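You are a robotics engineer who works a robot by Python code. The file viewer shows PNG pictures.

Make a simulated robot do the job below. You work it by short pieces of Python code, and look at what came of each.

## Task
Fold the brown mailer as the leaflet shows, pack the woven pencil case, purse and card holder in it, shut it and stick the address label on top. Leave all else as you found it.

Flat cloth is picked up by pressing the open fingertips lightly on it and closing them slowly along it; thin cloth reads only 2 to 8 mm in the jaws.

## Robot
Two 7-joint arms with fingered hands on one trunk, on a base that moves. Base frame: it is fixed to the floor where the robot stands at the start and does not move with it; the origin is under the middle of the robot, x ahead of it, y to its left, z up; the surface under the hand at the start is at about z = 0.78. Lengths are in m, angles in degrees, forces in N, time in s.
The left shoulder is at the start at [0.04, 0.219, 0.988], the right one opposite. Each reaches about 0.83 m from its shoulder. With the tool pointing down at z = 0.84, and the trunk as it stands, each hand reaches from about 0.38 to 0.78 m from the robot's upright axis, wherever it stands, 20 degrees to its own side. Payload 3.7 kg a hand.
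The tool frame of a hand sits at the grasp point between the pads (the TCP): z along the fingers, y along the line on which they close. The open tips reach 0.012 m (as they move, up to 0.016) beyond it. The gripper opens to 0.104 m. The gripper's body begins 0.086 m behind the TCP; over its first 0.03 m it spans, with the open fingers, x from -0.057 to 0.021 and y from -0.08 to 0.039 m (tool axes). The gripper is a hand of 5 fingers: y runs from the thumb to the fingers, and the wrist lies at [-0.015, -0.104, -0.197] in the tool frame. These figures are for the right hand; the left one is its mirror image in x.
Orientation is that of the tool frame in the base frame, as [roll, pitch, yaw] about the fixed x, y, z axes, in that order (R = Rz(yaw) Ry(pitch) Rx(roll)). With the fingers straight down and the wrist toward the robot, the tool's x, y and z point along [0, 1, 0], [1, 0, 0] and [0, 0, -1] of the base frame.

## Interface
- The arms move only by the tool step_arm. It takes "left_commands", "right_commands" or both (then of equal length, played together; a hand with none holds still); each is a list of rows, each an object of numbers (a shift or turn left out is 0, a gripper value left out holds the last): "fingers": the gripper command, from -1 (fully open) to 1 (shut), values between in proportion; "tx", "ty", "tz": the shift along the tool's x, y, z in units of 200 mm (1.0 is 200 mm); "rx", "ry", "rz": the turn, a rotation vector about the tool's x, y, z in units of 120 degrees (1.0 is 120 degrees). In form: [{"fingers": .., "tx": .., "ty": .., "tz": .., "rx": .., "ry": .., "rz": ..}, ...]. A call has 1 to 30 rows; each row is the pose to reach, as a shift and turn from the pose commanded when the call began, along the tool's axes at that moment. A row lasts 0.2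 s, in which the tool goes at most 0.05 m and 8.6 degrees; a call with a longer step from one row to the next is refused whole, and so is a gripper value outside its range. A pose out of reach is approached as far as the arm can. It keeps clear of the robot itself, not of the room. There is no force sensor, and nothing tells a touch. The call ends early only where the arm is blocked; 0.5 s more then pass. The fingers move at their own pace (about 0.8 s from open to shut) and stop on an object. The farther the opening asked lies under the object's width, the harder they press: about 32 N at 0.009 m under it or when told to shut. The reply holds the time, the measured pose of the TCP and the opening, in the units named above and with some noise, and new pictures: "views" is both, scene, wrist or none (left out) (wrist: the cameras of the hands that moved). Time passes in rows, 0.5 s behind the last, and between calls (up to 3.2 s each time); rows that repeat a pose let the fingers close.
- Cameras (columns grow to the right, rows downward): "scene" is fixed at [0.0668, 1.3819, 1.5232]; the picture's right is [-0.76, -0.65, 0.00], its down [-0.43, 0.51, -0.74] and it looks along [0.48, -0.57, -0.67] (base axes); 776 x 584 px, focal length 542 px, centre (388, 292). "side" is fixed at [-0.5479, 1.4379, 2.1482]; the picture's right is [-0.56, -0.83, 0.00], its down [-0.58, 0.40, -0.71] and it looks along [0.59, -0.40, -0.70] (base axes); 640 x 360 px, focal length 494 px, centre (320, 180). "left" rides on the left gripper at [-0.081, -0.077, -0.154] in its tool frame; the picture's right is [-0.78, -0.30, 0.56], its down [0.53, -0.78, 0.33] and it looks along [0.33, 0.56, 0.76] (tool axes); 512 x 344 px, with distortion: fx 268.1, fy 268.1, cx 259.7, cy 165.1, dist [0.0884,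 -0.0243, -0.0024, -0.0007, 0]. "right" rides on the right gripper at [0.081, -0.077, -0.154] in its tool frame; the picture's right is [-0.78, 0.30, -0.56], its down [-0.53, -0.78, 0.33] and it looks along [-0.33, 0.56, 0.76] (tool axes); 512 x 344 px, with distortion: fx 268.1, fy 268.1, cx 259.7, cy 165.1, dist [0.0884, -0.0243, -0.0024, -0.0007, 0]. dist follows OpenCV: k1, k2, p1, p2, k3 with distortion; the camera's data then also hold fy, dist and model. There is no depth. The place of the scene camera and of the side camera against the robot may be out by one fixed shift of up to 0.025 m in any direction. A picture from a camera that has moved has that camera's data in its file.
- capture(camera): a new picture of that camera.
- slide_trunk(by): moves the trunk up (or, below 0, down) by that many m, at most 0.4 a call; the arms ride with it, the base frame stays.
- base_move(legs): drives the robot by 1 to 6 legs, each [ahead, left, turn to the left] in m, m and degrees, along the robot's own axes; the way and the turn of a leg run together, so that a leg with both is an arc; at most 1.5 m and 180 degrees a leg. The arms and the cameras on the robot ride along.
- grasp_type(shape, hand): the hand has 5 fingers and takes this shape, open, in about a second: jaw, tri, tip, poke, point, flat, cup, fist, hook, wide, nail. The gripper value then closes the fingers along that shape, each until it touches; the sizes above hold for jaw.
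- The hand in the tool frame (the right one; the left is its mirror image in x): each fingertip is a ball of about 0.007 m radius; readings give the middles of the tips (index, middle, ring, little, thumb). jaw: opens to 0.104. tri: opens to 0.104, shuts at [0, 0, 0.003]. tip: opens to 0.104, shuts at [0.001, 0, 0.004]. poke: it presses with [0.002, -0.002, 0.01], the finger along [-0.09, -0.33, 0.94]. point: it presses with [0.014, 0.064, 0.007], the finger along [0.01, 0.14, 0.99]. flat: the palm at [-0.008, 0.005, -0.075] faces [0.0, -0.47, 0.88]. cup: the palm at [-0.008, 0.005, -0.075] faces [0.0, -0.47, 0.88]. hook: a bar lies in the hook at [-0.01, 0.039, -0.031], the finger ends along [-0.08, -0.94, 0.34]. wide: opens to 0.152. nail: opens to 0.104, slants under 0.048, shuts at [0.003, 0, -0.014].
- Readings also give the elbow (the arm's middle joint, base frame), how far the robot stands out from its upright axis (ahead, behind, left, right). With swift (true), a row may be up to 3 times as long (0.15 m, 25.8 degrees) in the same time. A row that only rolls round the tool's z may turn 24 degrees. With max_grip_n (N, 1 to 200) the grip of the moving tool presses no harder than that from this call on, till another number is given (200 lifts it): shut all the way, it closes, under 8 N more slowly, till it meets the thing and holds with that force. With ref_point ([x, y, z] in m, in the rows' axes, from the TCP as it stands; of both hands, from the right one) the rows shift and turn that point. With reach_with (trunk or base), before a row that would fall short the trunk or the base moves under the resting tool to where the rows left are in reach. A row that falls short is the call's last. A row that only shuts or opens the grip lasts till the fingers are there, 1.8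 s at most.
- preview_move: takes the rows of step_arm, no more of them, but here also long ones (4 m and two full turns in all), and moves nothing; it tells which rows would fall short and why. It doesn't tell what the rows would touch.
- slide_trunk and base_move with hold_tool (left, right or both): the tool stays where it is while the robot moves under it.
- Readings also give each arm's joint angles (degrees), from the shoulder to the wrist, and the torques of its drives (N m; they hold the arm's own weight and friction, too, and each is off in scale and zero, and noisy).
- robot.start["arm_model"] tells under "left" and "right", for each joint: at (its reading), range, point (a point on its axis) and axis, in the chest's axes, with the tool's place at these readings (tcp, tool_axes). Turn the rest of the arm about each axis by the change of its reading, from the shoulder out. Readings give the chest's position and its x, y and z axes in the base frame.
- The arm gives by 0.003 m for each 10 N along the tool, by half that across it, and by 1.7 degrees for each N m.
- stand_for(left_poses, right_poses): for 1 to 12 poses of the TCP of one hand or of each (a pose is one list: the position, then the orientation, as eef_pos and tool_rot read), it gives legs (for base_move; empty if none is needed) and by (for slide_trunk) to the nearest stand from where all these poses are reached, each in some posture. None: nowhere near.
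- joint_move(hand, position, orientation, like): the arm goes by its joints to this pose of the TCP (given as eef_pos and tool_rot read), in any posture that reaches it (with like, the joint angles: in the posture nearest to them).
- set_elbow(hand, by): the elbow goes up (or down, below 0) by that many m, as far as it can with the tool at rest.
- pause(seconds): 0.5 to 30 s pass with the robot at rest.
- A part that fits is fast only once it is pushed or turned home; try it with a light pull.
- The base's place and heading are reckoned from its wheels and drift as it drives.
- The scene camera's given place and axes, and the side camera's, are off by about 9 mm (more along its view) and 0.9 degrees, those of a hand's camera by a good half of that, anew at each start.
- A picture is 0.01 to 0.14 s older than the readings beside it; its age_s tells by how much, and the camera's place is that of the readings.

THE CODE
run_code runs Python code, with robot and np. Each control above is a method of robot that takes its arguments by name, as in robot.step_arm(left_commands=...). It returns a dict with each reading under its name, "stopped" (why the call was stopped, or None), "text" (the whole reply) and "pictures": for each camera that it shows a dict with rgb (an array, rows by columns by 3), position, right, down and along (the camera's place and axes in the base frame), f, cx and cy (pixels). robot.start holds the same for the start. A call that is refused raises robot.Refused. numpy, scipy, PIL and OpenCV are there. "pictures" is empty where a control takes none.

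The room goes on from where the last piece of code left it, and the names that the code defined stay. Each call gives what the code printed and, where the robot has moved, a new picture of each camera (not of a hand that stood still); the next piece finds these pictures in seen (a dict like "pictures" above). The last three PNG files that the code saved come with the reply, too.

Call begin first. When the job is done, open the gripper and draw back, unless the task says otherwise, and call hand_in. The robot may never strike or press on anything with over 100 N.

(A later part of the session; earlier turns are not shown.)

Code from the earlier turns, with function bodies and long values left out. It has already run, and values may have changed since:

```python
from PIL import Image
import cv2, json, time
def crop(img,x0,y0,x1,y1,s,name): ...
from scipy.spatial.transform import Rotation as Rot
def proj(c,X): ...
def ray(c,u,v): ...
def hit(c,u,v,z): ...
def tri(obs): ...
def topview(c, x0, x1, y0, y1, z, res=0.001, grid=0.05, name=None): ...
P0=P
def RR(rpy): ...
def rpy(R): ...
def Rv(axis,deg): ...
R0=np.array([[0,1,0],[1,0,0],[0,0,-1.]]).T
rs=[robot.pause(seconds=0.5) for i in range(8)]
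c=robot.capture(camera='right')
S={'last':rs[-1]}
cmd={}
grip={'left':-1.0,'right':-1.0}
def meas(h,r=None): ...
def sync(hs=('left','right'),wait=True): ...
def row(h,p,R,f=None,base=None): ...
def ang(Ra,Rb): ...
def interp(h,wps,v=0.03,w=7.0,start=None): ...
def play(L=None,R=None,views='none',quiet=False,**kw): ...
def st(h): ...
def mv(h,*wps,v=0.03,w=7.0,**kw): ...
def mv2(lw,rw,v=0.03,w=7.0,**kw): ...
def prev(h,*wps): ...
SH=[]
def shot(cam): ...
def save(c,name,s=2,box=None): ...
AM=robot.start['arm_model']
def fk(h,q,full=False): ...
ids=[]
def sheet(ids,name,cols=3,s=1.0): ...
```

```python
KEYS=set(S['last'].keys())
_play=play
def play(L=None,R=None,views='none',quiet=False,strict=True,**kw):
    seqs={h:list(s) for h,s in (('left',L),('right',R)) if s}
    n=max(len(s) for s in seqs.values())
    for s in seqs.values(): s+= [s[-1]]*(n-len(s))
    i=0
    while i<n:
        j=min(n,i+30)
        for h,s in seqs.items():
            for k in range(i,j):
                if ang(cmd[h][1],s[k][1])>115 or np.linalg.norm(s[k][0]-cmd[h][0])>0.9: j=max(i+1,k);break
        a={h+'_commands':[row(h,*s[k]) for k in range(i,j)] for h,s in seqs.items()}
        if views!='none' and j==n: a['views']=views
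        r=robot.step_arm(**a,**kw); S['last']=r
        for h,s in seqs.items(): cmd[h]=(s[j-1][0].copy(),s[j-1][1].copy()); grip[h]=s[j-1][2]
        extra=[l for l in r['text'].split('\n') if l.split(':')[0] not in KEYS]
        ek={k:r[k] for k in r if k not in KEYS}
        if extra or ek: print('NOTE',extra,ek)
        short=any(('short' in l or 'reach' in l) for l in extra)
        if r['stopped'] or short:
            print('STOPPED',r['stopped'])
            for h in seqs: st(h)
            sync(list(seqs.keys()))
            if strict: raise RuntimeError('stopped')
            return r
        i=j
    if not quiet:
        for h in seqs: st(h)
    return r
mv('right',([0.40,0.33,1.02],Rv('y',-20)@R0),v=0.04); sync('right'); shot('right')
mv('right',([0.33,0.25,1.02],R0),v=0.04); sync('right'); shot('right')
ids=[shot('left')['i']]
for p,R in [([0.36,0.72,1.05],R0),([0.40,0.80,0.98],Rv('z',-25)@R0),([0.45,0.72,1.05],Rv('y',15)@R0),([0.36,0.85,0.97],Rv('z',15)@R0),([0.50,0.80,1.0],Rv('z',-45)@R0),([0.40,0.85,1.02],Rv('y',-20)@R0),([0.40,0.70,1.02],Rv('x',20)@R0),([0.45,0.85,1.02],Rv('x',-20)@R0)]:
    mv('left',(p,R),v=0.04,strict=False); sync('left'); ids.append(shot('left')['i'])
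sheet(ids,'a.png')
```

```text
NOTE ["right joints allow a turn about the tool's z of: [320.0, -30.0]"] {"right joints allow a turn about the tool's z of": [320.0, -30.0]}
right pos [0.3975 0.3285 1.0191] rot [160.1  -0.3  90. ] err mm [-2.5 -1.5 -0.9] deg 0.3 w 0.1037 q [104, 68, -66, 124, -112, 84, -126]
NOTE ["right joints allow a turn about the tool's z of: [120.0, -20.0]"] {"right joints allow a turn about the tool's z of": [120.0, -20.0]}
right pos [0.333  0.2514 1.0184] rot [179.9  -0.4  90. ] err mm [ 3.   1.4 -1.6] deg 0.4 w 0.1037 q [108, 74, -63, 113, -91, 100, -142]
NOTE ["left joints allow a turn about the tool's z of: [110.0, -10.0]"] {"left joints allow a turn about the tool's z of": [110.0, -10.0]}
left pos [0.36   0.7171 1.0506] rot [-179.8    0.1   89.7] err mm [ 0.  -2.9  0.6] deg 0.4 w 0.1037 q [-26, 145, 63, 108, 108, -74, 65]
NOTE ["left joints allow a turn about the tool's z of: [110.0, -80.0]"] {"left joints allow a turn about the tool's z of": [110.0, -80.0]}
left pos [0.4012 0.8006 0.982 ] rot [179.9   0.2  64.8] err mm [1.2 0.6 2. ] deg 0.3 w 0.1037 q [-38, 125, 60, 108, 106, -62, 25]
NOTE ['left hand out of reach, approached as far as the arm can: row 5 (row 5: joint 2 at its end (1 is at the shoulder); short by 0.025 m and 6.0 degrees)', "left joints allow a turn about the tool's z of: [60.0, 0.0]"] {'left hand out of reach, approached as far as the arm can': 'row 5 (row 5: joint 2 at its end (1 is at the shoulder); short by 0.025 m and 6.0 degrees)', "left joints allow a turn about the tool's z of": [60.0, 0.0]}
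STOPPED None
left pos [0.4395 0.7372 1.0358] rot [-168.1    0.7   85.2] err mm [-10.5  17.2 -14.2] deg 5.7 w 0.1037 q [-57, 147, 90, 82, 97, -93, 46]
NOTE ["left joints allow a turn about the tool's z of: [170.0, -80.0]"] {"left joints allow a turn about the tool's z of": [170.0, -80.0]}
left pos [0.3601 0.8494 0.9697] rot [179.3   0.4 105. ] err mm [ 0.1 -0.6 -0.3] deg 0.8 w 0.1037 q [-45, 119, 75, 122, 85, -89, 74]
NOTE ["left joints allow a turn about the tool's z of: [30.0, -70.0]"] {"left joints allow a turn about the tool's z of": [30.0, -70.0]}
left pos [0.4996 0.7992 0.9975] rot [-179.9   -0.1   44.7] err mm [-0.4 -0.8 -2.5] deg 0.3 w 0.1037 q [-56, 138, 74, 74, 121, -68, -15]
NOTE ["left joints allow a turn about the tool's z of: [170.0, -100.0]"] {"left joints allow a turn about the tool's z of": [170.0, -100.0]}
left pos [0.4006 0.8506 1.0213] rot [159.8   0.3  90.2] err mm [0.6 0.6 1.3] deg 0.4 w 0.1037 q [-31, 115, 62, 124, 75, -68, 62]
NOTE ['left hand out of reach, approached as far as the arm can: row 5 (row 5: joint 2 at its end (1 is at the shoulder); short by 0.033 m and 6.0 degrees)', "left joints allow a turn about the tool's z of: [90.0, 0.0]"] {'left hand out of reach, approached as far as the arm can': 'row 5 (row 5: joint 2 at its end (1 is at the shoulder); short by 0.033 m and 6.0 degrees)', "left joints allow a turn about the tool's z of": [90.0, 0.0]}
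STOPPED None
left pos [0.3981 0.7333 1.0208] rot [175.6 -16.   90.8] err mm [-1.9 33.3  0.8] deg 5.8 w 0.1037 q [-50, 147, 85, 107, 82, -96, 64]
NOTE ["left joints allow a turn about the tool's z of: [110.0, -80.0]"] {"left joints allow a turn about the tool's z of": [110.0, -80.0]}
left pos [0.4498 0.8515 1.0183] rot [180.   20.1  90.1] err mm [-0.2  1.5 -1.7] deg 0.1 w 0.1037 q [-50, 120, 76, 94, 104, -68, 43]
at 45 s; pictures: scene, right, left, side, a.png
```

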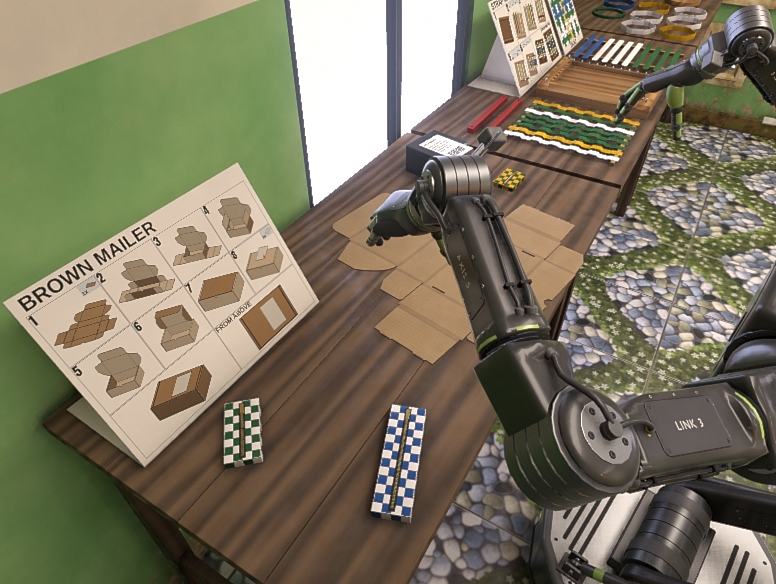

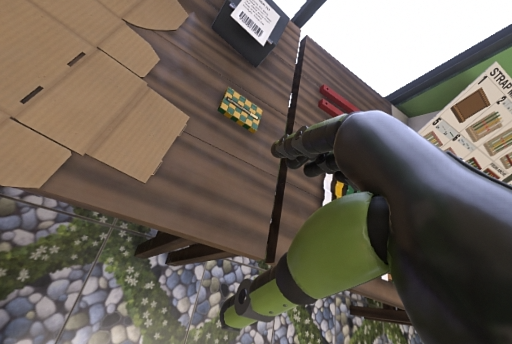

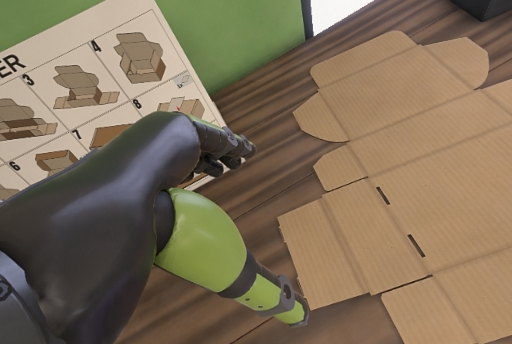

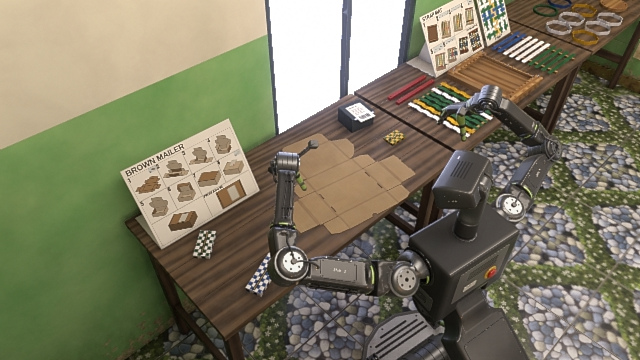

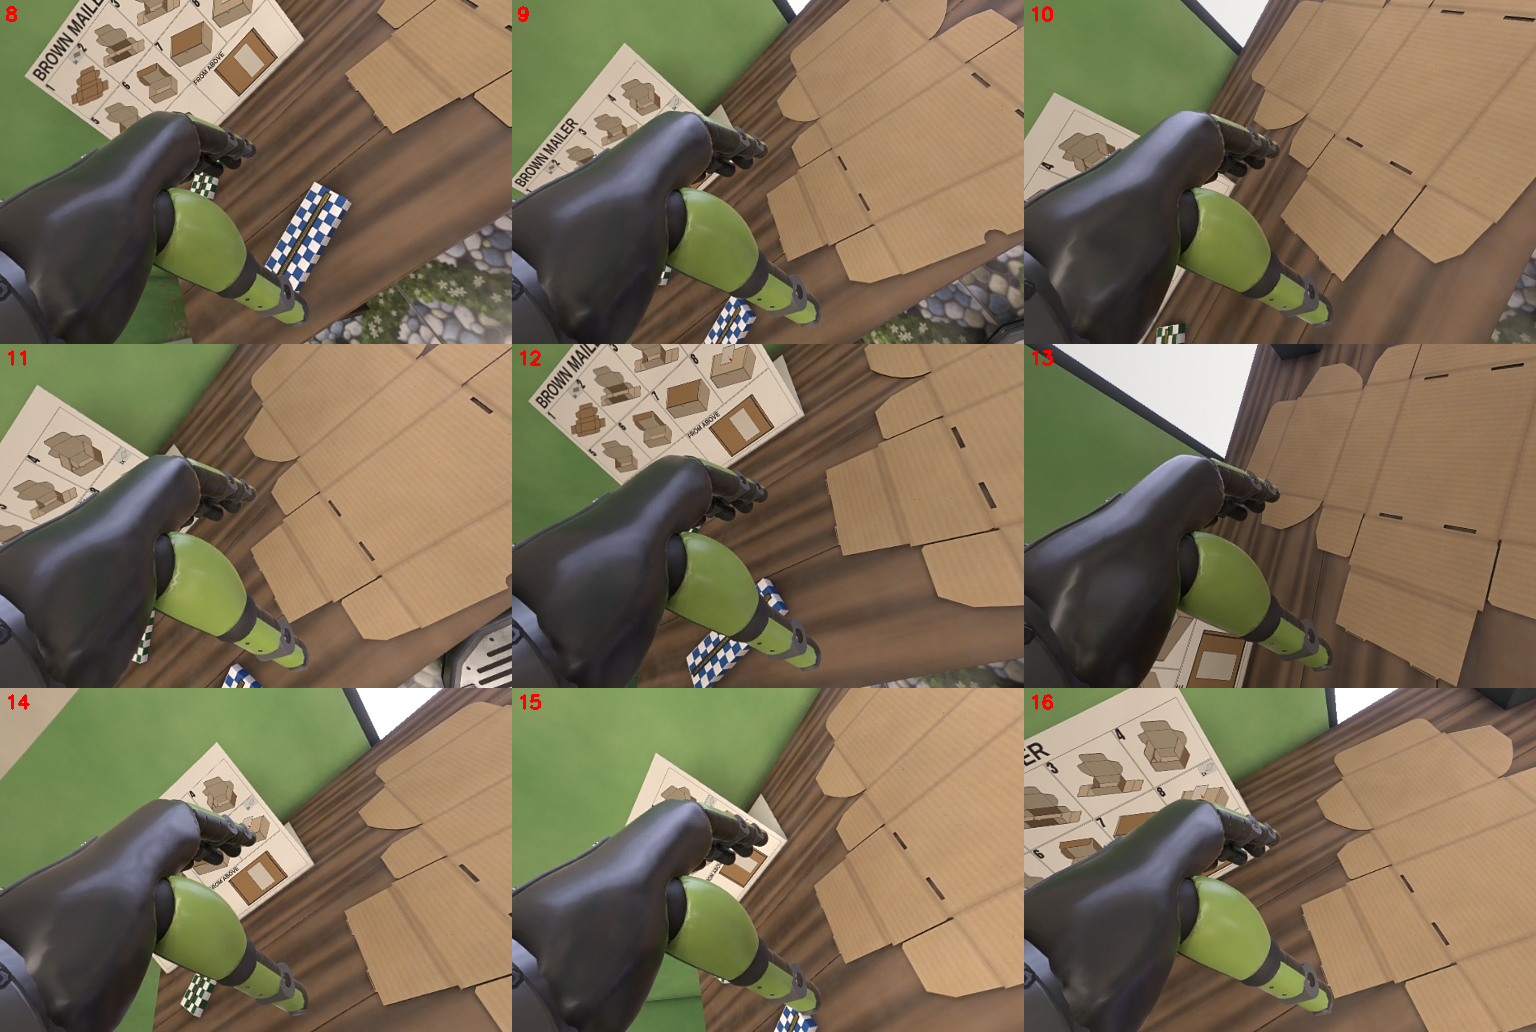

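```python
from scipy.optimize import least_squares
# hand masks
mR=np.ones((344,512),np.uint8); cv2.fillPoly(mR,[np.array([(262,145),(345,103),(400,108),(512,175),(512,344),(210,344),(212,305),(285,235),(320,190),(275,175)])],0)
mL=np.ones((344,512),np.uint8); cv2.fillPoly(mL,[np.array([(265,145),(190,103),(140,108),(0,190),(0,344),(150,344),(170,290),(250,330),(320,335),(315,300),(250,235),(215,190),(255,175)])],0)
MASK={'left':mL,'right':mR}
def camT(c):
    return np.array(c['position']),np.array([c['right'],c['down'],c['along']]).T
def adj(c,x):
    p,R=camT(c); U,_,Vt=np.linalg.svd(R); R=U@Vt
    R2=R@Rot.from_rotvec(x[3:6]).as_matrix(); d=dict(c); d['position']=p+R@x[:3]; d['right'],d['down'],d['along']=R2.T; return d
CAL={k:np.zeros(6) for k in('left','right','scene','side')}
def cc(c): 
    if isinstance(c,int): c=SH[c]
    return adj(c,CAL[c['cam']])
for k in ('scene','side'):
    c=dict(P0[k]);c['cam']=k;SH.append(c);c['i']=len(SH)-1
def rect(c,zz,box=(0.25,0.92,0.15,1.0),res=0.001):
    x0,x1,y0,y1=box
    xs=np.arange(x1,x0,-res); ys=np.arange(y1,y0,-res); X,Y=np.meshgrid(xs,ys,indexing='ij')
    uv=proj(c,np.stack([X,Y,np.full_like(X,zz)],-1)).astype(np.float32)
    g=cv2.remap(c['rgb'],uv[...,0],uv[...,1],cv2.INTER_CUBIC).astype(np.float32)
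    m=cv2.remap(MASK.get(c['cam'],np.ones(c['rgb'].shape[:2],np.uint8)),uv[...,0],uv[...,1],cv2.INTER_NEAREST)
    return g,m
box=(0.25,0.92,0.15,1.0)
def w2p(x,y): return (box[3]-y)/0.001,(box[1]-x)/0.001
def p2w(u,v): return box[1]-v*0.001,box[3]-u*0.001
zz=0.783
ref,_=rect(cc(17),zz); refg=np.log(ref.mean(2)+10)
FE=[(0.444,0.682),(0.525,0.682),(0.444,0.455),(0.525,0.455),(0.636,0.68),(0.636,0.457),(0.335,0.57),(0.416,0.847),(0.552,0.847),(0.416,0.287),(0.552,0.287),(0.41,0.762),(0.41,0.378),(0.56,0.762),(0.56,0.378),(0.78,0.67),(0.78,0.46),(0.85,0.662),(0.85,0.468),(0.75,0.742),(0.75,0.39),(0.615,0.755),(0.615,0.38),(0.35,0.755),(0.405,0.69),(0.405,0.45),(0.561,0.69),(0.561,0.45)]
obs=[]
hw=16
for i in range(19):
    c=cc(i); g,m=rect(c,zz); gg=np.log(g.mean(2)+10)
    for j,(x,y) in enumerate(FE):
        u,v=[int(round(a)) for a in w2p(x,y)]
        T=refg[v-hw:v+hw+1,u-hw:u+hw+1]
        if c['cam']=='scene': du,dv=0,0
        else: du,dv=-28,10
        sw=22
        W=gg[v+dv-hw-sw:v+dv+hw+sw+1,u+du-hw-sw:u+du+hw+sw+1]
        rr=cv2.matchTemplate(cv2.GaussianBlur(W,(0,0),1.0),cv2.GaussianBlur(T,(0,0),1.0),cv2.TM_CCOEFF_NORMED)
        _,mx,_,(a,b)=cv2.minMaxLoc(rr)
        if mx<0.85 or a in(0,2*sw) or b in (0,2*sw): continue
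        uu,vv=u+du+a-sw,v+dv+b-sw
        if m[vv-hw:vv+hw+1,uu-hw:uu+hw+1].min()==0: continue
        sa=0.5*(rr[b,a-1]-rr[b,a+1])/(rr[b,a-1]-2*mx+rr[b,a+1]); sb=0.5*(rr[b-1,a]-rr[b+1,a])/(rr[b-1,a]-2*mx+rr[b+1,a])
        X=np.array([*p2w(uu+sa,vv+sb),zz]); obs.append((i,j,proj(c,X),X))
print(len(obs),[sum(o[0]==i for o in obs) for i in range(19)])
cams=['left','right','scene','side']
def resid(x):
    cal={k:x[6*n:6*n+6] for n,k in enumerate(cams)}; z=x[24]; pts=x[25:].reshape(-1,2)
    cs=[adj(SH[i],cal[SH[i]['cam']]) for i in range(19)]
    out=[proj(cs[i],[*pts[j],z])-uv for i,j,uv,_ in obs]
    pr=np.concatenate([x[0:3]/0.005,x[3:6]/0.01,x[6:9]/0.005,x[9:12]/0.01,x[12:15]/0.02,x[15:18]/0.015,x[18:21]/0.02,x[21:24]/0.015])*0.5
    return np.concatenate([np.concatenate(out),pr])
x0=np.concatenate([np.zeros(24),[zz],(np.array(FE)+[-0.01,0.028]).ravel()])
sol=least_squares(resid,x0,loss='soft_l1',f_scale=0.7)
x=sol.x; rr=resid(x)[:2*len(obs)].reshape(-1,2)
print('med',np.median(np.linalg.norm(rr,axis=1)),'z',x[24])
for n,k in enumerate(cams): print(k,x[6*n:6*n+3]*1000,np.degrees(x[6*n+3:6*n+6]))
print([round(float(np.median([np.linalg.norm(r) for r,o in zip(rr,obs) if o[0]==i] or [0])),2) for i in range(19)])
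```

```text
286 [18, 19, 15, 16, 11, 15, 13, 9, 4, 17, 12, 15, 10, 15, 12, 14, 16, 28, 27]
med 0.42278493600643546 z 0.7838394028996134
left [-2.9838 -2.2339 -1.8073] [-0.2003  0.0868  0.1137]
right [-2.5491 -0.6759  4.6001] [-0.2877 -0.2539 -0.2396]
scene [ 2.878  -0.1587  6.9668] [-0.6023 -0.038   0.2234]
side [ 4.1629 -3.6833  4.6429] [-0.1902  0.1948  0.0413]
[0.52, 0.64, 0.65, 0.26, 0.55, 0.48, 0.35, 0.7, 0.66, 0.49, 0.88, 0.32, 0.59, 0.39, 0.32, 0.87, 0.37, 0.19, 0.09]
at 45 s; pictures: none, as the robot has not moved
```

```python
for n,k in enumerate(cams): CAL[k]=x[6*n:6*n+6].copy()
ZB=0.7838
def mosaic(ids,box,z,res,grid=0.01):
    acc=0;ws=0
    for i in ids:
        c=cc(i); g,m=rect(c,z,box,res)
        x0,x1,y0,y1=box; xs=np.arange(x1,x0,-res); ys=np.arange(y1,y0,-res); X,Y=np.meshgrid(xs,ys,indexing='ij')
        d2=(X-c['position'][0])**2+(Y-c['position'][1])**2+(z-c['position'][2])**2
        w=cv2.GaussianBlur(cv2.erode(m,np.ones((9,9))).astype(np.float32),(0,0),2)*m/d2**4
        acc=acc+g*w[...,None]; ws=ws+w
    im=np.clip(acc/(ws[...,None]+1e-9),0,255).astype(np.uint8)
    return im
def ticks(im,box,res,step=0.02):
    x0,x1,y0,y1=box; im=im.copy(); ov=im.copy()
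    for gx in np.arange(np.ceil(x0/step)*step,x1,step):
        r=int(round((x1-gx)/res)); cv2.line(ov,(0,r),(im.shape[1],r),(0,255,255),1)
    for gy in np.arange(np.ceil(y0/step)*step,y1,step):
        q=int(round((y1-gy)/res)); cv2.line(ov,(q,0),(q,im.shape[0]),(0,255,255),1)
    im=cv2.addWeighted(im,0.85,ov,0.15,0)
    for gx in np.arange(np.ceil(x0/step)*step,x1,step):
        r=int(round((x1-gx)/res)); cv2.putText(im,'%.2f'%gx,(0,r-2),0,0.4,(255,255,0),1)
    for gy in np.arange(np.ceil(y0/step)*step,y1,step):
        q=int(round((y1-gy)/res)); cv2.putText(im,'%.2f'%gy,(q+1,10),0,0.35,(255,255,0),1)
    return im
bx=(0.29,0.87,0.29,0.89)
im=mosaic(range(17),bx,ZB,0.0005)
im2=np.clip((im.astype(float)-40)*1.6,0,255).astype(np.uint8)
Image.fromarray(ticks(im2,bx,0.0005)).save('a.png')
```

```text
at 45 s; pictures: a.png
```

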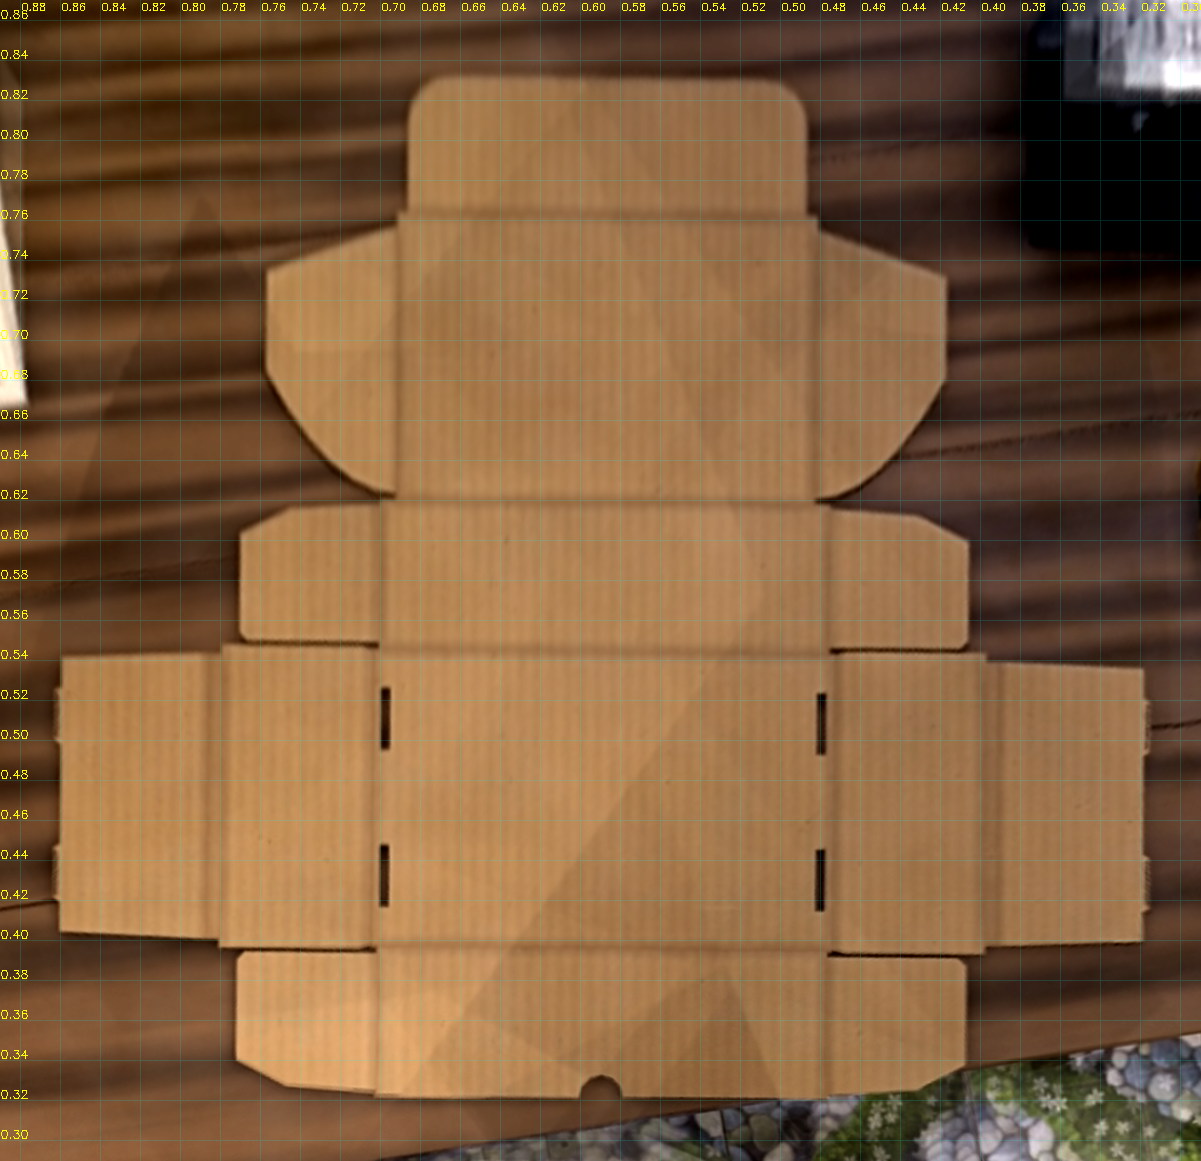

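```python
def _rod(a,t):
    K=np.array([[0,-a[2],a[1]],[a[2],0,-a[0]],[-a[1],a[0],0]]); return np.eye(3)+np.sin(t)*K+(1-np.cos(t))*K@K
_A={h:(np.array(AM[h]['axis'])/np.linalg.norm(AM[h]['axis'],axis=1)[:,None],np.array(AM[h]['point']),np.array(AM[h]['at']),np.array(AM[h]['tcp']),np.array(AM[h]['tool_axes']).T,np.array(AM[h]['range'])) for h in AM}
def fkc(h,q):
    A,Pp,at,tcp,TA,_=_A[h]; R=np.eye(3);t=np.zeros(3);pts=np.zeros((7,3));axs=np.zeros((7,3))
    for i in range(7):
        pts[i]=R@Pp[i]+t; axs[i]=R@A[i]; Ri=_rod(A[i],np.radians(q[i]-at[i])); t=t+R@(Pp[i]-Ri@Pp[i]); R=R@Ri
    return R@tcp+t,R@TA,pts,axs
def chest(): return np.array(S['last']['chest position']),np.array(S['last']['chest axes']).T
def jac(p,pts,axs): return np.vstack([np.cross(axs,p-pts).T,axs.T])
def ik(h,p,R,q0,ch=None,it=60,center=0.0):
    c0,C=ch or chest(); p=C.T@(np.asarray(p)-c0); R=C.T@R; lim=_A[h][5]; q=np.array(q0,float)
    mid=lim.mean(1); half=(lim[:,1]-lim[:,0])/2
    for k in range(it):
        a,Ra,pts,axs=fkc(h,q); e=np.concatenate([p-a,0.3*Rot.from_matrix(R@Ra.T).as_rotvec()])
        J=jac(a,pts,axs); J[3:]*=0.3
        Ji=J.T@np.linalg.inv(J@J.T+1e-4*np.eye(6)); dq=Ji@e
        if center and k<it-8:
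            u=(q-mid)/half; dq+=(np.eye(7)-np.linalg.pinv(J)@J)@(-center*u**7)
        elif np.linalg.norm(e)<2e-4: break
        m=np.abs(dq).max()
        if m>0.4: dq*=0.4/m
        q=np.clip(q+np.degrees(dq),lim[:,0],lim[:,1])
    a,Ra,pts,axs=fkc(h,q); err=np.linalg.norm(p-a)+0.3*np.radians(ang(R,Ra))
    return q,err,float(np.min(np.minimum(q-lim[:,0],lim[:,1]-q))),pts@C.T+c0
def iks(h,p,R,ch=None,n=24,show=True):
    rng=np.random.default_rng(0); lim=_A[h][5]; out=[]
    for k in range(n):
        q,e,m,pts=ik(h,p,R,lim[:,0]+(lim[:,1]-lim[:,0])*rng.uniform(0.1,0.9,7),ch,it=70,center=0.8)
        if e<0.002 and not any(np.abs(q-o[0]).max()<20 for o in out): out.append((q,m,pts))
    out.sort(key=lambda o:-o[1])
    if show:
        for q,m,pts in out[:6]: print('  ',np.round(q).astype(int),'margin %.0f'%m,'elbow',np.round(pts[3],2))
    return out
c0,C=chest()
for dz in (0,0.12,0.22):
    for p in ([0.47,0.62,0.80],):
        for yaw in (0,-45,-90):
            print(dz,p,yaw); iks('left',p,Rv('z',yaw)@R0,(c0+[0,0,dz],C))
```

```text
0 [0.47, 0.62, 0.8] 0
   [ 102   22 -103   98 -118   73  -96] margin 42 elbow [0.27 0.91 1.05]
   [ 95  23 -94  98  58 -79  80] margin 36 elbow [0.27 0.91 1.01]
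   [  42  -17  -17   98  164  107 -166] margin 0 elbow [0.19 0.71 0.78]
0 [0.47, 0.62, 0.8] -45
   [ 84  30 -80  94  73 -62  20] margin 50 elbow [0.26 0.95 0.96]
   [  99   30 -100   94  -97   49 -157] margin 15 elbow [0.25 0.95 1.03]
   [  49    1  -20   94 -148  102  171] margin 1 elbow [0.22 0.81 0.79]
0 [0.47, 0.62, 0.8] -90
   [ 95  25 -97  71 -56  61 129] margin 43 elbow [0.27 0.92 1.01]
   [ 79  23 -68  71 100 -76 -45] margin 39 elbow [0.27 0.91 0.94]
0.12 [0.47, 0.62, 0.8] 0
   [ 72  22 -87  94  37 -78  78] margin 37 elbow [0.26 0.91 1.02]
   [  88   20 -108   94 -133   67  -89] margin 31 elbow [0.28 0.9  1.09]
   [ 56  18 -66  94  25 -86  64] margin 29 elbow [0.23 0.89 0.94]
   [  28  -14  -19   94  164   90 -162] margin 0 elbow [0.13 0.73 0.85]
0.12 [0.47, 0.62, 0.8] -45
   [ 56  25 -60  90  53 -65  10] margin 48 elbow [0.22 0.93 0.95]
   [  92   27 -113   90 -108   34 -149] margin 23 elbow [0.27 0.94 1.11]
   [  35    2  -22   90 -152   86  164] margin 8 elbow [0.17 0.82 0.86]
0.12 [0.47, 0.62, 0.8] -90
   [ 78  23 -91  67 -67  57 124] margin 46 elbow [0.27 0.92 1.05]
   [ 65  20 -65  67  91 -70 -53] margin 43 elbow [0.25 0.9  0.99]
0.22 [0.47, 0.62, 0.8] 0
   [ 56  18 -82  84  23 -71  74] margin 41 elbow [0.23 0.89 1.04]
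   [ 39  12 -57  84   9 -76  55] margin 35 elbow [0.18 0.86 0.97]
   [  78   16 -113   84 -143   59  -85] margin 21 elbow [0.28 0.88 1.13]
   [  22  -11  -21   84  164   74 -157] margin 0 elbow [0.1  0.75 0.93]
0.22 [0.47, 0.62, 0.8] -45
   [ 47  22 -62  80  47 -53   4] margin 45 elbow [0.2  0.91 1.01]
   [  82   22 -119   80 -117   24 -144] margin 28 elbow [0.27 0.91 1.16]
   [  29    3  -25   80 -152   70  160] margin 12 elbow [0.14 0.82 0.94]
0.22 [0.47, 0.62, 0.8] -90
   [ 66  17 -85  55 -73  55 113] margin 40 elbow [0.26 0.89 1.08]
   [ 56  15 -62  55  86 -65 -65] margin 38 elbow [0.24 0.87 1.04]
at 45 s; pictures: none, as the robot has not moved
```

```python
_pl=play
def Q(h): return np.array(S['last'][h+'_joint angles'],float)
KEYS|={"left joints allow a turn about the tool's z of","right joints allow a turn about the tool's z of"}
mv('left',([0.33,0.90,1.02],R0),v=0.04)
r=robot.slide_trunk(by=0.12); S['last']=r; sync()
print(S['last']['chest position'])
for h,p in (('left',[0.36,0.85,1.05]),('right',[0.36,0.35,1.05])):
    print(h); iks(h,p,R0)
def jm(h,p,R,like=None):
    kw={} if like is None else {'like':[float(a) for a in like]}
    r=robot.joint_move(hand=h,position=[float(a) for a in p],orientation=[float(a) for a in rpy(R)],**kw); S['last']=r
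    if r['stopped']: print('STOPPED',r['stopped'])
    sync(h); st(h); return r
```

```text
left pos [0.3296 0.8995 1.0218] rot [179.9  -0.1  90.1] err mm [-0.4 -0.5  1.8] deg 0.2 w 0.1037 q [-35, 109, 76, 116, 96, -90, 45]
[-0.0681, 0.5958, 1.1058]
left
   [115  68 -88 125  81 -85  57] margin 19 elbow [0.1  1.1  1.17]
   [ 117   68  -91  125  -99   84 -123] margin 19 elbow [0.1  1.1  1.17]
   [-22 121  40 125  90 -63  59] margin 19 elbow [0.05 1.08 1.26]
   [ -21  121   39  125  -89   62 -121] margin 19 elbow [0.05 1.08 1.27]
right
   [ 118   65  -92  124  -99   84 -120] margin 20 elbow [0.1  0.09 1.18]
   [ -25  124   43  124  -90   62 -119] margin 20 elbow [0.06 0.12 1.27]
   [116  65 -90 124  81 -85  59] margin 20 elbow [0.11 0.09 1.17]
   [-25 123  44 124  90 -63  61] margin 20 elbow [0.06 0.12 1.27]
at 49 s; pictures: scene, right, left, side
```

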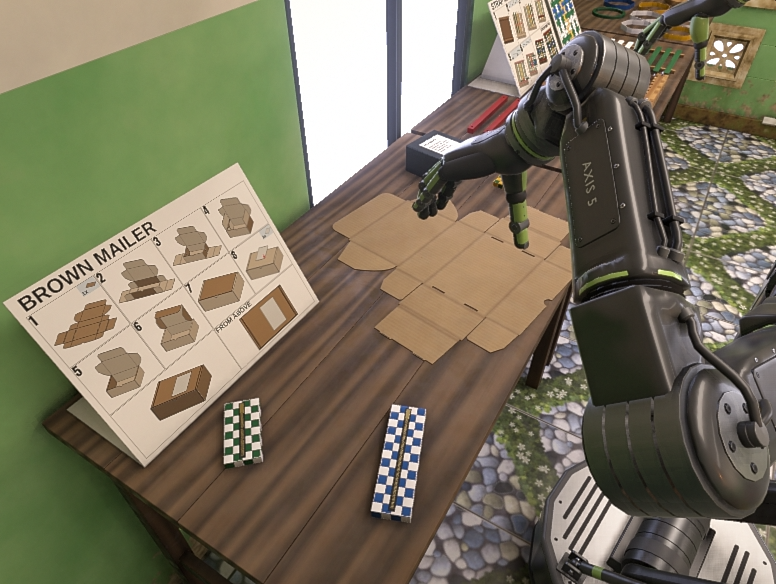

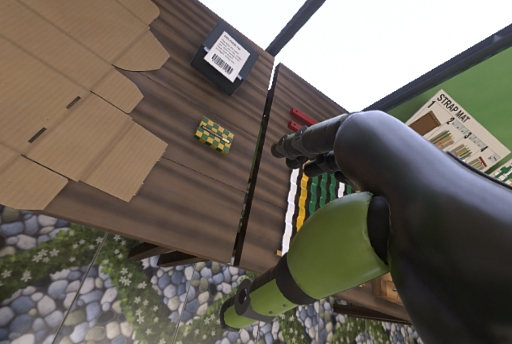

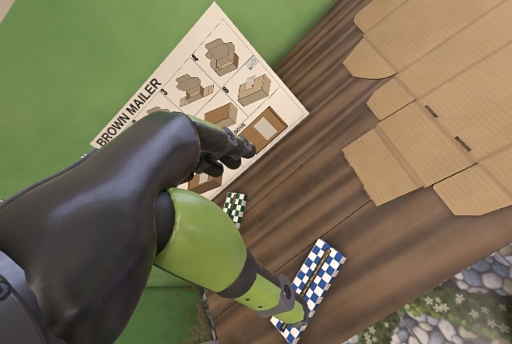

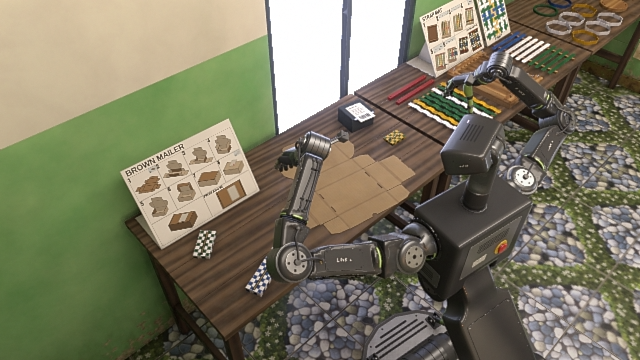

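```python
jm('left',[0.36,0.88,1.12],R0,like=[115,68,-88,125,81,-85,57])
jm('right',[0.36,0.30,1.12],R0,like=[115,68,-88,125,81,-85,57])
Rs=Rv('z',40)@R0
print(prev('left',([0.38,1.08,1.17],Rs)))
```

```text
left pos [0.3604 0.8797 1.1197] rot [180.   -0.1  90.2] err mm [0. 0. 0.] deg 0.0 w 0.1037 q [117, 67, -78, 115, 87, -94, 48]
right pos [0.3595 0.3002 1.1209] rot [180.   -0.1  90. ] err mm [0. 0. 0.] deg 0.0 w 0.1037 q [118, 68, -79, 114, 88, -93, 46]
every row is in reach
left fingertips at the last pose, as now bent (base frame): [[0.429, 1.113, 1.167], [0.419, 1.127, 1.166], [0.408, 1.14, 1.17], [0.397, 1.15, 1.189], [0.335, 1.043, 1.168]]
at 62 s; pictures: scene, right, left, side
```

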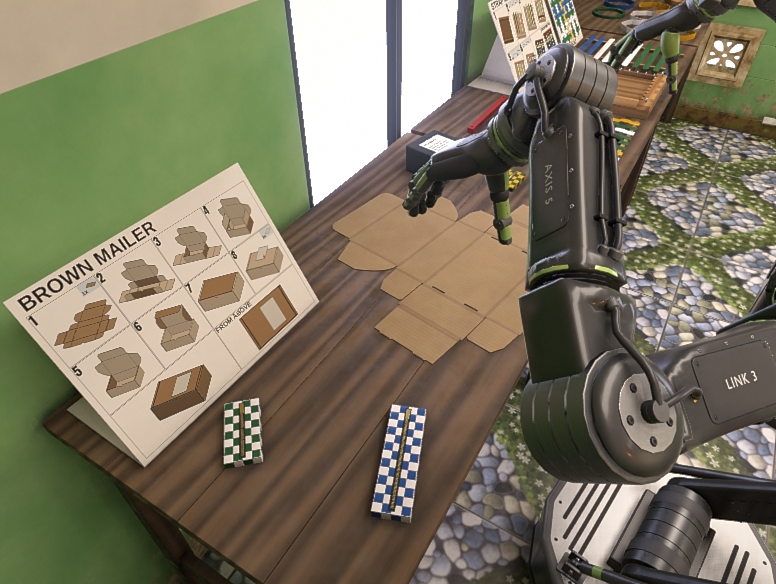

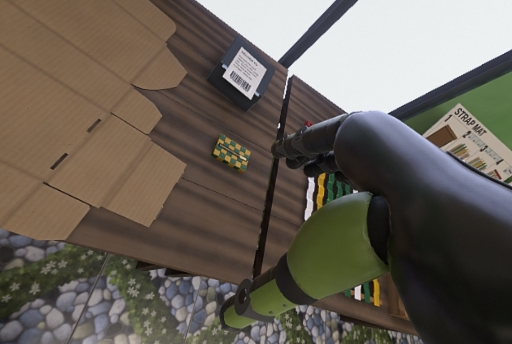

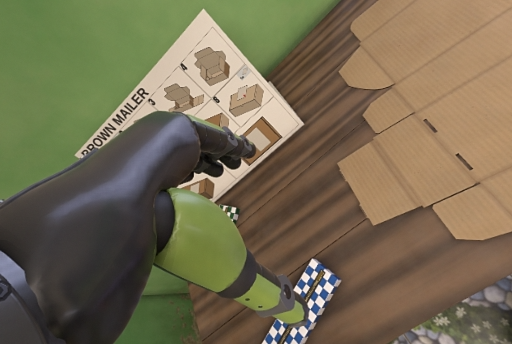

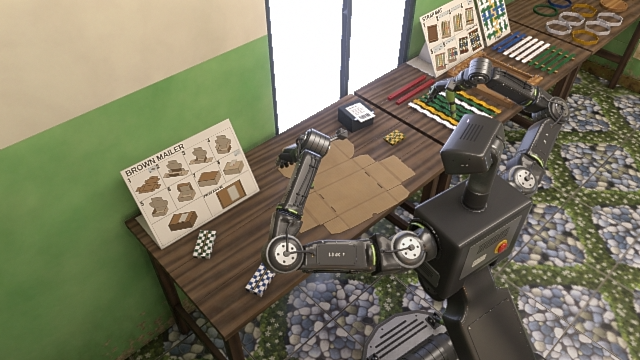

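```python
def camtool(h):
    c=[s for s in SH if s['cam']==h][-1]; p,R=c['tool']; pc,Rc=camT(cc(c)); return R.T@(pc-p),R.T@Rc
CT={h:camtool(h) for h in('left','right')}; print(CT)
def look(h,target,campos,px=None,Rnear=None):
    t,Rc=CT[h]; px=px or ((380,160) if h=='left' else (140,160))
    d=np.array([(px[0]-259.7)/268,(px[1]-165)/268,1]); d=Rc@d/np.linalg.norm(d)
    Rn=cmd[h][1] if Rnear is None else Rnear
    w=np.array(target,float)-np.array(campos,float); w/=np.linalg.norm(w); a=Rn@d
    ax=np.cross(a,w); R=Rv(ax,np.degrees(np.arctan2(np.linalg.norm(ax),a@w)))@Rn
    return np.array(campos)-R@t,R
p,R=look('left',[0.73,1.08,0.93],[0.40,1.04,1.15],px=(350,130),Rnear=Rv('z',40)@R0); print(p,rpy(R)); print(prev('left',(p,R)))
mv('left',(p,R),v=0.04); sync('left'); c=shot('left'); save(c,'a.png',3)
```

```text
{'left': (array([-0.082 , -0.0755, -0.1586]), array([[-0.7763,  0.5332,  0.3363],
       [-0.2959, -0.7793,  0.5524],
       [ 0.5566,  0.3293,  0.7627]])), 'right': (array([ 0.0824, -0.0756, -0.1502]), array([[-0.7732, -0.5371, -0.3372],
       [ 0.3006, -0.7786,  0.5509],
       [-0.5584,  0.3245,  0.7634]]))}
[0.5093 1.1199 1.0113] [157.4113  20.5257 110.8906]
every row is in reach
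left fingertips at the last pose, as now bent (base frame): [[0.56, 1.14, 1.032], [0.556, 1.155, 1.025], [0.549, 1.171, 1.023], [0.533, 1.186, 1.033], [0.462, 1.092, 0.988]]
left pos [0.5099 1.1175 1.0107] rot [157.6  20.5 110.7] err mm [ 0.6 -2.4 -0.6] deg 0.3 w 0.1037 q [92, 83, -86, 88, 68, -37, 49]
at 65 s; pictures: scene, left, side, a.png
```

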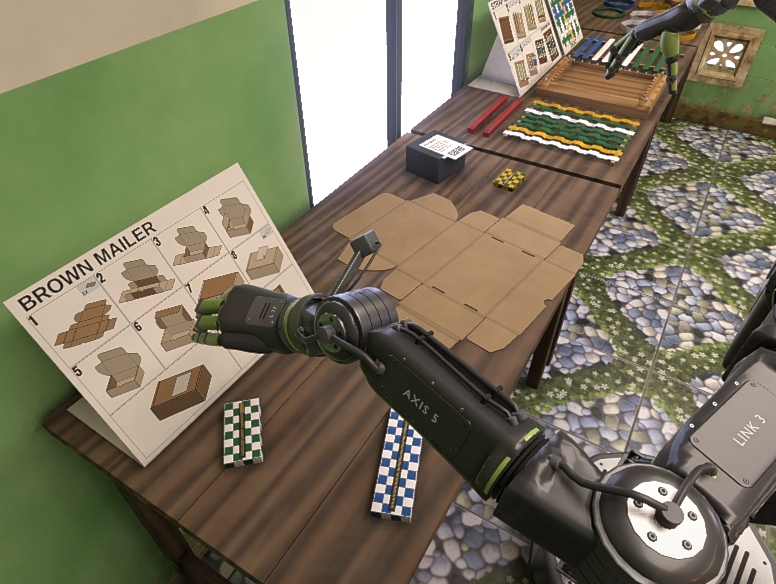

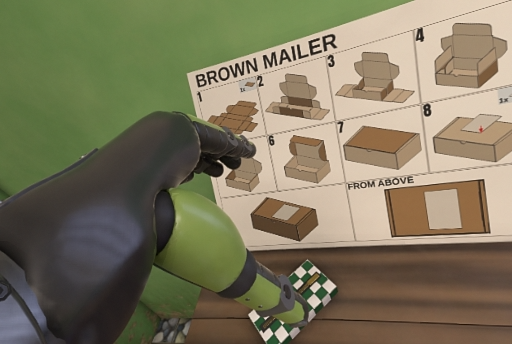

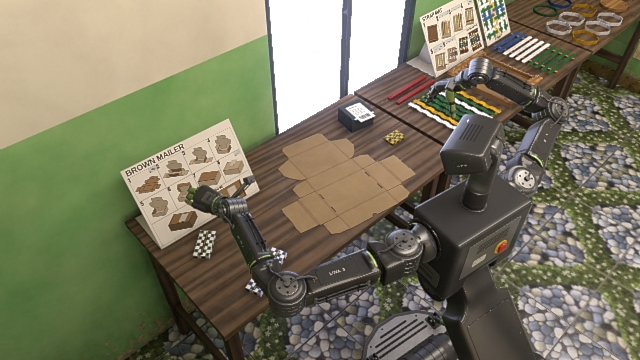

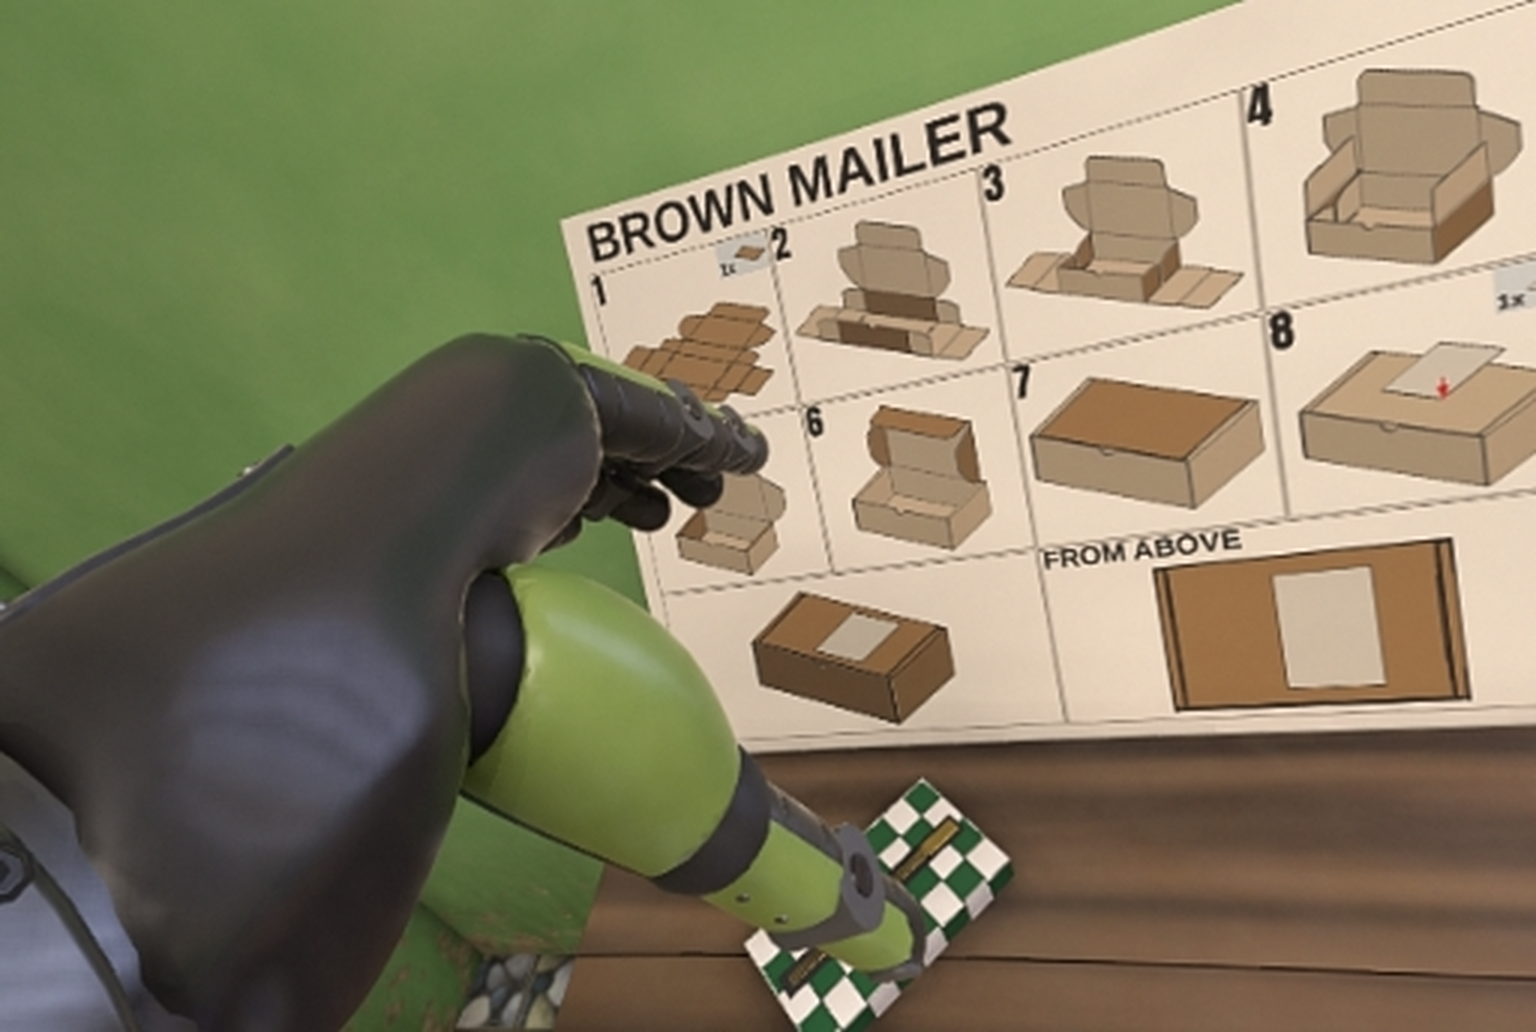

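```python
sc=cc(17)
pt=np.array([0.40,1.08,1.13]); xd=sc['position']-pt; xd/=np.linalg.norm(xd)
yd=np.array([0.6,0.75,0.1]); yd-=xd*(yd@xd); yd/=np.linalg.norm(yd); Rp=np.array([xd,yd,np.cross(xd,yd)]).T
mv('left',([0.40,1.05,1.13],Rv('z',30)@R0),v=0.04)
print(prev('left',(pt,Rp))); iks('left',pt,Rp)
```

```text
left pos [0.4002 1.0525 1.131 ] rot [-179.9    0.2  119.8] err mm [0.2 2.5 1. ] deg 0.3 w 0.1037 q [116, 72, -81, 95, 72, -100, 46]
every row is in reach
left fingertips at the last pose, as now bent (base frame): [[0.441, 1.123, 1.126], [0.432, 1.132, 1.136], [0.425, 1.14, 1.151], [0.423, 1.136, 1.175], [0.358, 1.04, 1.127]]
   [ 78  -8  32  83 -87 -92 -34] margin 15 elbow [0.29 0.78 1.06]
   [ 79  -9  33  83  91  91 146] margin 14 elbow [0.29 0.77 1.06]
   [ 142  -14  139   83  -21   48 -157] margin 8 elbow [0.18 0.75 1.34]
   [ -35  140   33   83   79 -100   52] margin 7 elbow [0.13 1.01 1.31]
   [ 136   47 -128   83 -113  110 -132] margin 5 elbow [0.14 1.03 1.26]
   [ 134   48 -125   83   65 -112   48] margin 3 elbow [0.14 1.04 1.26]
at 67 s; pictures: scene, left, side
```

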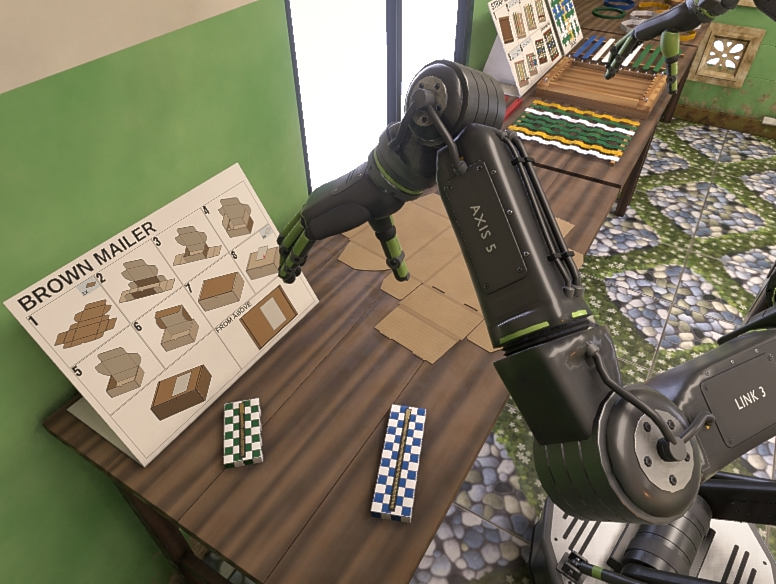

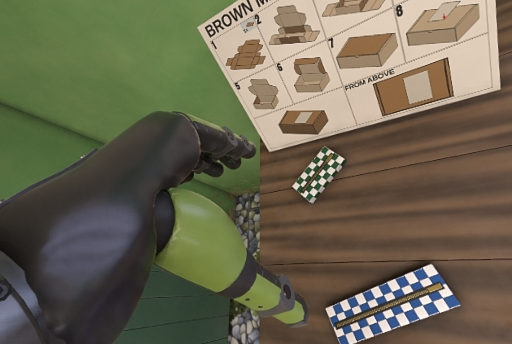

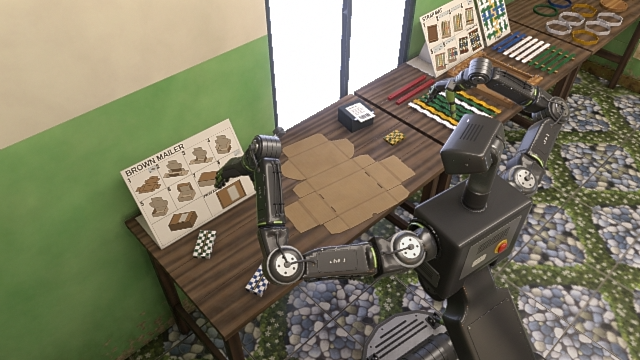

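```python
for a in(-40,40):
    q,e,m,_=ik('left',pt,Rv(xd,a)@Rp,Q('left'),center=0.5); print(a,q,e,m,(Rv(xd,a)@Rp)[:,1])
a=40 if (Rv(xd,40)@Rp)[2,1]>0 else -40
Rp2=Rv(xd,a)@Rp
mv('left',(pt+[0,0,0.03],Rp2),v=0.04); sync('left')
def toolview(c,h,res=0.0004,box=(-0.11,0.13,-0.2,0.04),xo=0.0):
    p,R=meas(h); ys=np.arange(box[0],box[1],res); zs=np.arange(box[2],box[3],res); Z,Y=np.meshgrid(zs,ys,indexing='ij')
    W=p+np.stack([np.full_like(Y,xo),Y,Z],-1)@R.T
    uv=proj(cc(c),W).astype(np.float32); im=cv2.remap(c['rgb'],uv[...,0],uv[...,1],cv2.INTER_CUBIC)
    im=(255*(im/255.)**0.6).astype(np.uint8); ov=im.copy()
    for g in np.arange(-0.2,0.14,0.02):
        q=int(round((g-box[0])/res)); r=int(round((g-box[2])/res)); col=(255,0,0) if abs(g)<1e-6 else (0,255,255)
        cv2.line(ov,(q,0),(q,im.shape[0]),col,1); cv2.line(ov,(0,r),(im.shape[1],r),col,1)
    im=cv2.addWeighted(im,0.75,ov,0.25,0)
    for t in S['last'][h+'_fingertips']:
        cv2.circle(im,(int((t[1]-box[0])/res),int((t[2]-box[2])/res)),int(0.007/res),(255,255,0),1)
    return im
def shape(h,s):
    r=robot.grasp_type(shape=s,hand=h); S['last']=r; grip[h]=-1.0; return r
def fing(h,f,n=1,**kw):
    return play(**{('L' if h=='left' else 'R'):[(cmd[h][0],cmd[h][1],f)]*n},quiet=True,**kw)
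TIPS={}
ims=[]
for s,fs in [('jaw',[-1,0,1]),('nail',[-1,-0.1,0.3,0.6,1]),('poke',[-1,1]),('point',[-1,1])]:
    shape('left',s)
    for f in fs:
        fing('left',f,2); c=shot('scene'); im=toolview(c,'left',res=0.0006); cv2.putText(im,f'{s} {f}',(5,20),0,0.6,(255,0,0),2); ims.append(im)
        TIPS[(s,f)]=np.array(S['last']['left_fingertips']); print(s,f,S['last']['left_grip_width'],S['last']['left_fingertips'])
def tile(ims,name,cols):
    ims=list(ims)
    while len(ims)%cols: ims.append(np.zeros_like(ims[0]))
    Image.fromarray(np.vstack([np.hstack(ims[k:k+cols]) for k in range(0,len(ims),cols)])).save(name)
tile(ims,'a.png',4)
```

```text
-40 [ 110.2667   71.4931  -95.4363  120.595    18.4673 -106.2769   41.7973] 7.555717593265472e-09 8.723083552410984 [0.8225 0.2547 0.5086]
40 [ 110.648    19.7635 -116.3855    2.       69.0991 -115.       10.391 ] 0.0708663793573124 0.0 [ 0.2287  0.8587 -0.4586]
left pos [0.3989 1.0826 1.1605] rot [137.6 -41.1 138.2] err mm [-1.1  2.6  0.5] deg 0.1 w 0.1037 q [117, 70, -97, 119, 22, -106, 38]
jaw -1 0.1037 [[-0.0058, 0.0586, 0.0032], [0.0117, 0.0585, 0.0047], [0.0277, 0.0607, 0.0003], [0.0435, 0.0575, -0.0186], [0.0001, -0.0588, 0.002]]
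jaw 0 0.0512 [[-0.0051, 0.0328, 0.0044], [0.0113, 0.0322, 0.0037], [0.0273, 0.0339, -0.0002], [0.043, 0.0357, -0.0119], [0.0008, -0.0341, 0.0036]]
jaw 1 0.0 [[-0.0072, 0.004, 0.0041], [0.0092, 0.0014, 0.0032], [0.0264, 0.0044, 0.0018], [0.0426, 0.0062, -0.0119], [0.0, 0.0019, 0.0003]]
nail -1 0.0955 [[0.0001, 0.0571, 0.0034], [0.0093, -0.0031, -0.047], [0.0252, -0.0064, -0.0551], [0.0355, -0.0088, -0.0609], [-0.0001, -0.0588, 0.0011]]
nail -0.1 0.0573 [[0.0, 0.0319, -0.0059], [0.0086, -0.0048, -0.049], [0.0248, -0.0068, -0.057], [0.0356, -0.0078, -0.0633], [-0.0005, -0.0321, -0.008]]
nail 0.3 0.0366 [[-0.0026, 0.0255, -0.014], [0.0098, -0.0044, -0.0466], [0.0253, -0.0072, -0.0549], [0.0375, -0.0083, -0.0621], [-0.0014, -0.026, -0.015]]
nail 0.6 0.0211 [[-0.0029, 0.0182, -0.0145], [0.0098, -0.0044, -0.0466], [0.0253, -0.0072, -0.0549], [0.0352, -0.0079, -0.0614], [-0.0011, -0.0183, -0.0151]]
nail 1 0.0001 [[-0.0044, 0.0039, -0.0139], [0.009, -0.0042, -0.0492], [0.0251, -0.0068, -0.057], [0.0355, -0.0069, -0.0637], [-0.0028, -0.0059, -0.0149]]
poke -1 0.0001 [[-0.0025, -0.0006, 0.0033], [0.0085, -0.0038, -0.0474], [0.0249, -0.0071, -0.0555], [0.0375, -0.0092, -0.0614], [-0.0058, -0.0035, -0.0404]]
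poke 1 0.0001 [[-0.0025, -0.0006, 0.0033], [0.0085, -0.0038, -0.0474], [0.0249, -0.0071, -0.0555], [0.0375, -0.0092, -0.0614], [-0.0058, -0.0035, -0.0404]]
point -1 0.0001 [[-0.0139, 0.0622, -0.0001], [0.0098, -0.0072, -0.0577], [0.0249, -0.0097, -0.0626], [0.0362, -0.0101, -0.0667], [-0.0165, 0.0315, -0.0266]]
point 1 0.0001 [[-0.0139, 0.0622, -0.0001], [0.0098, -0.0072, -0.0577], [0.0249, -0.0097, -0.0626], [0.0367, -0.0089, -0.0675], [-0.0165, 0.0315, -0.0266]]
at 90 s; pictures: scene, left, side, a.png
```

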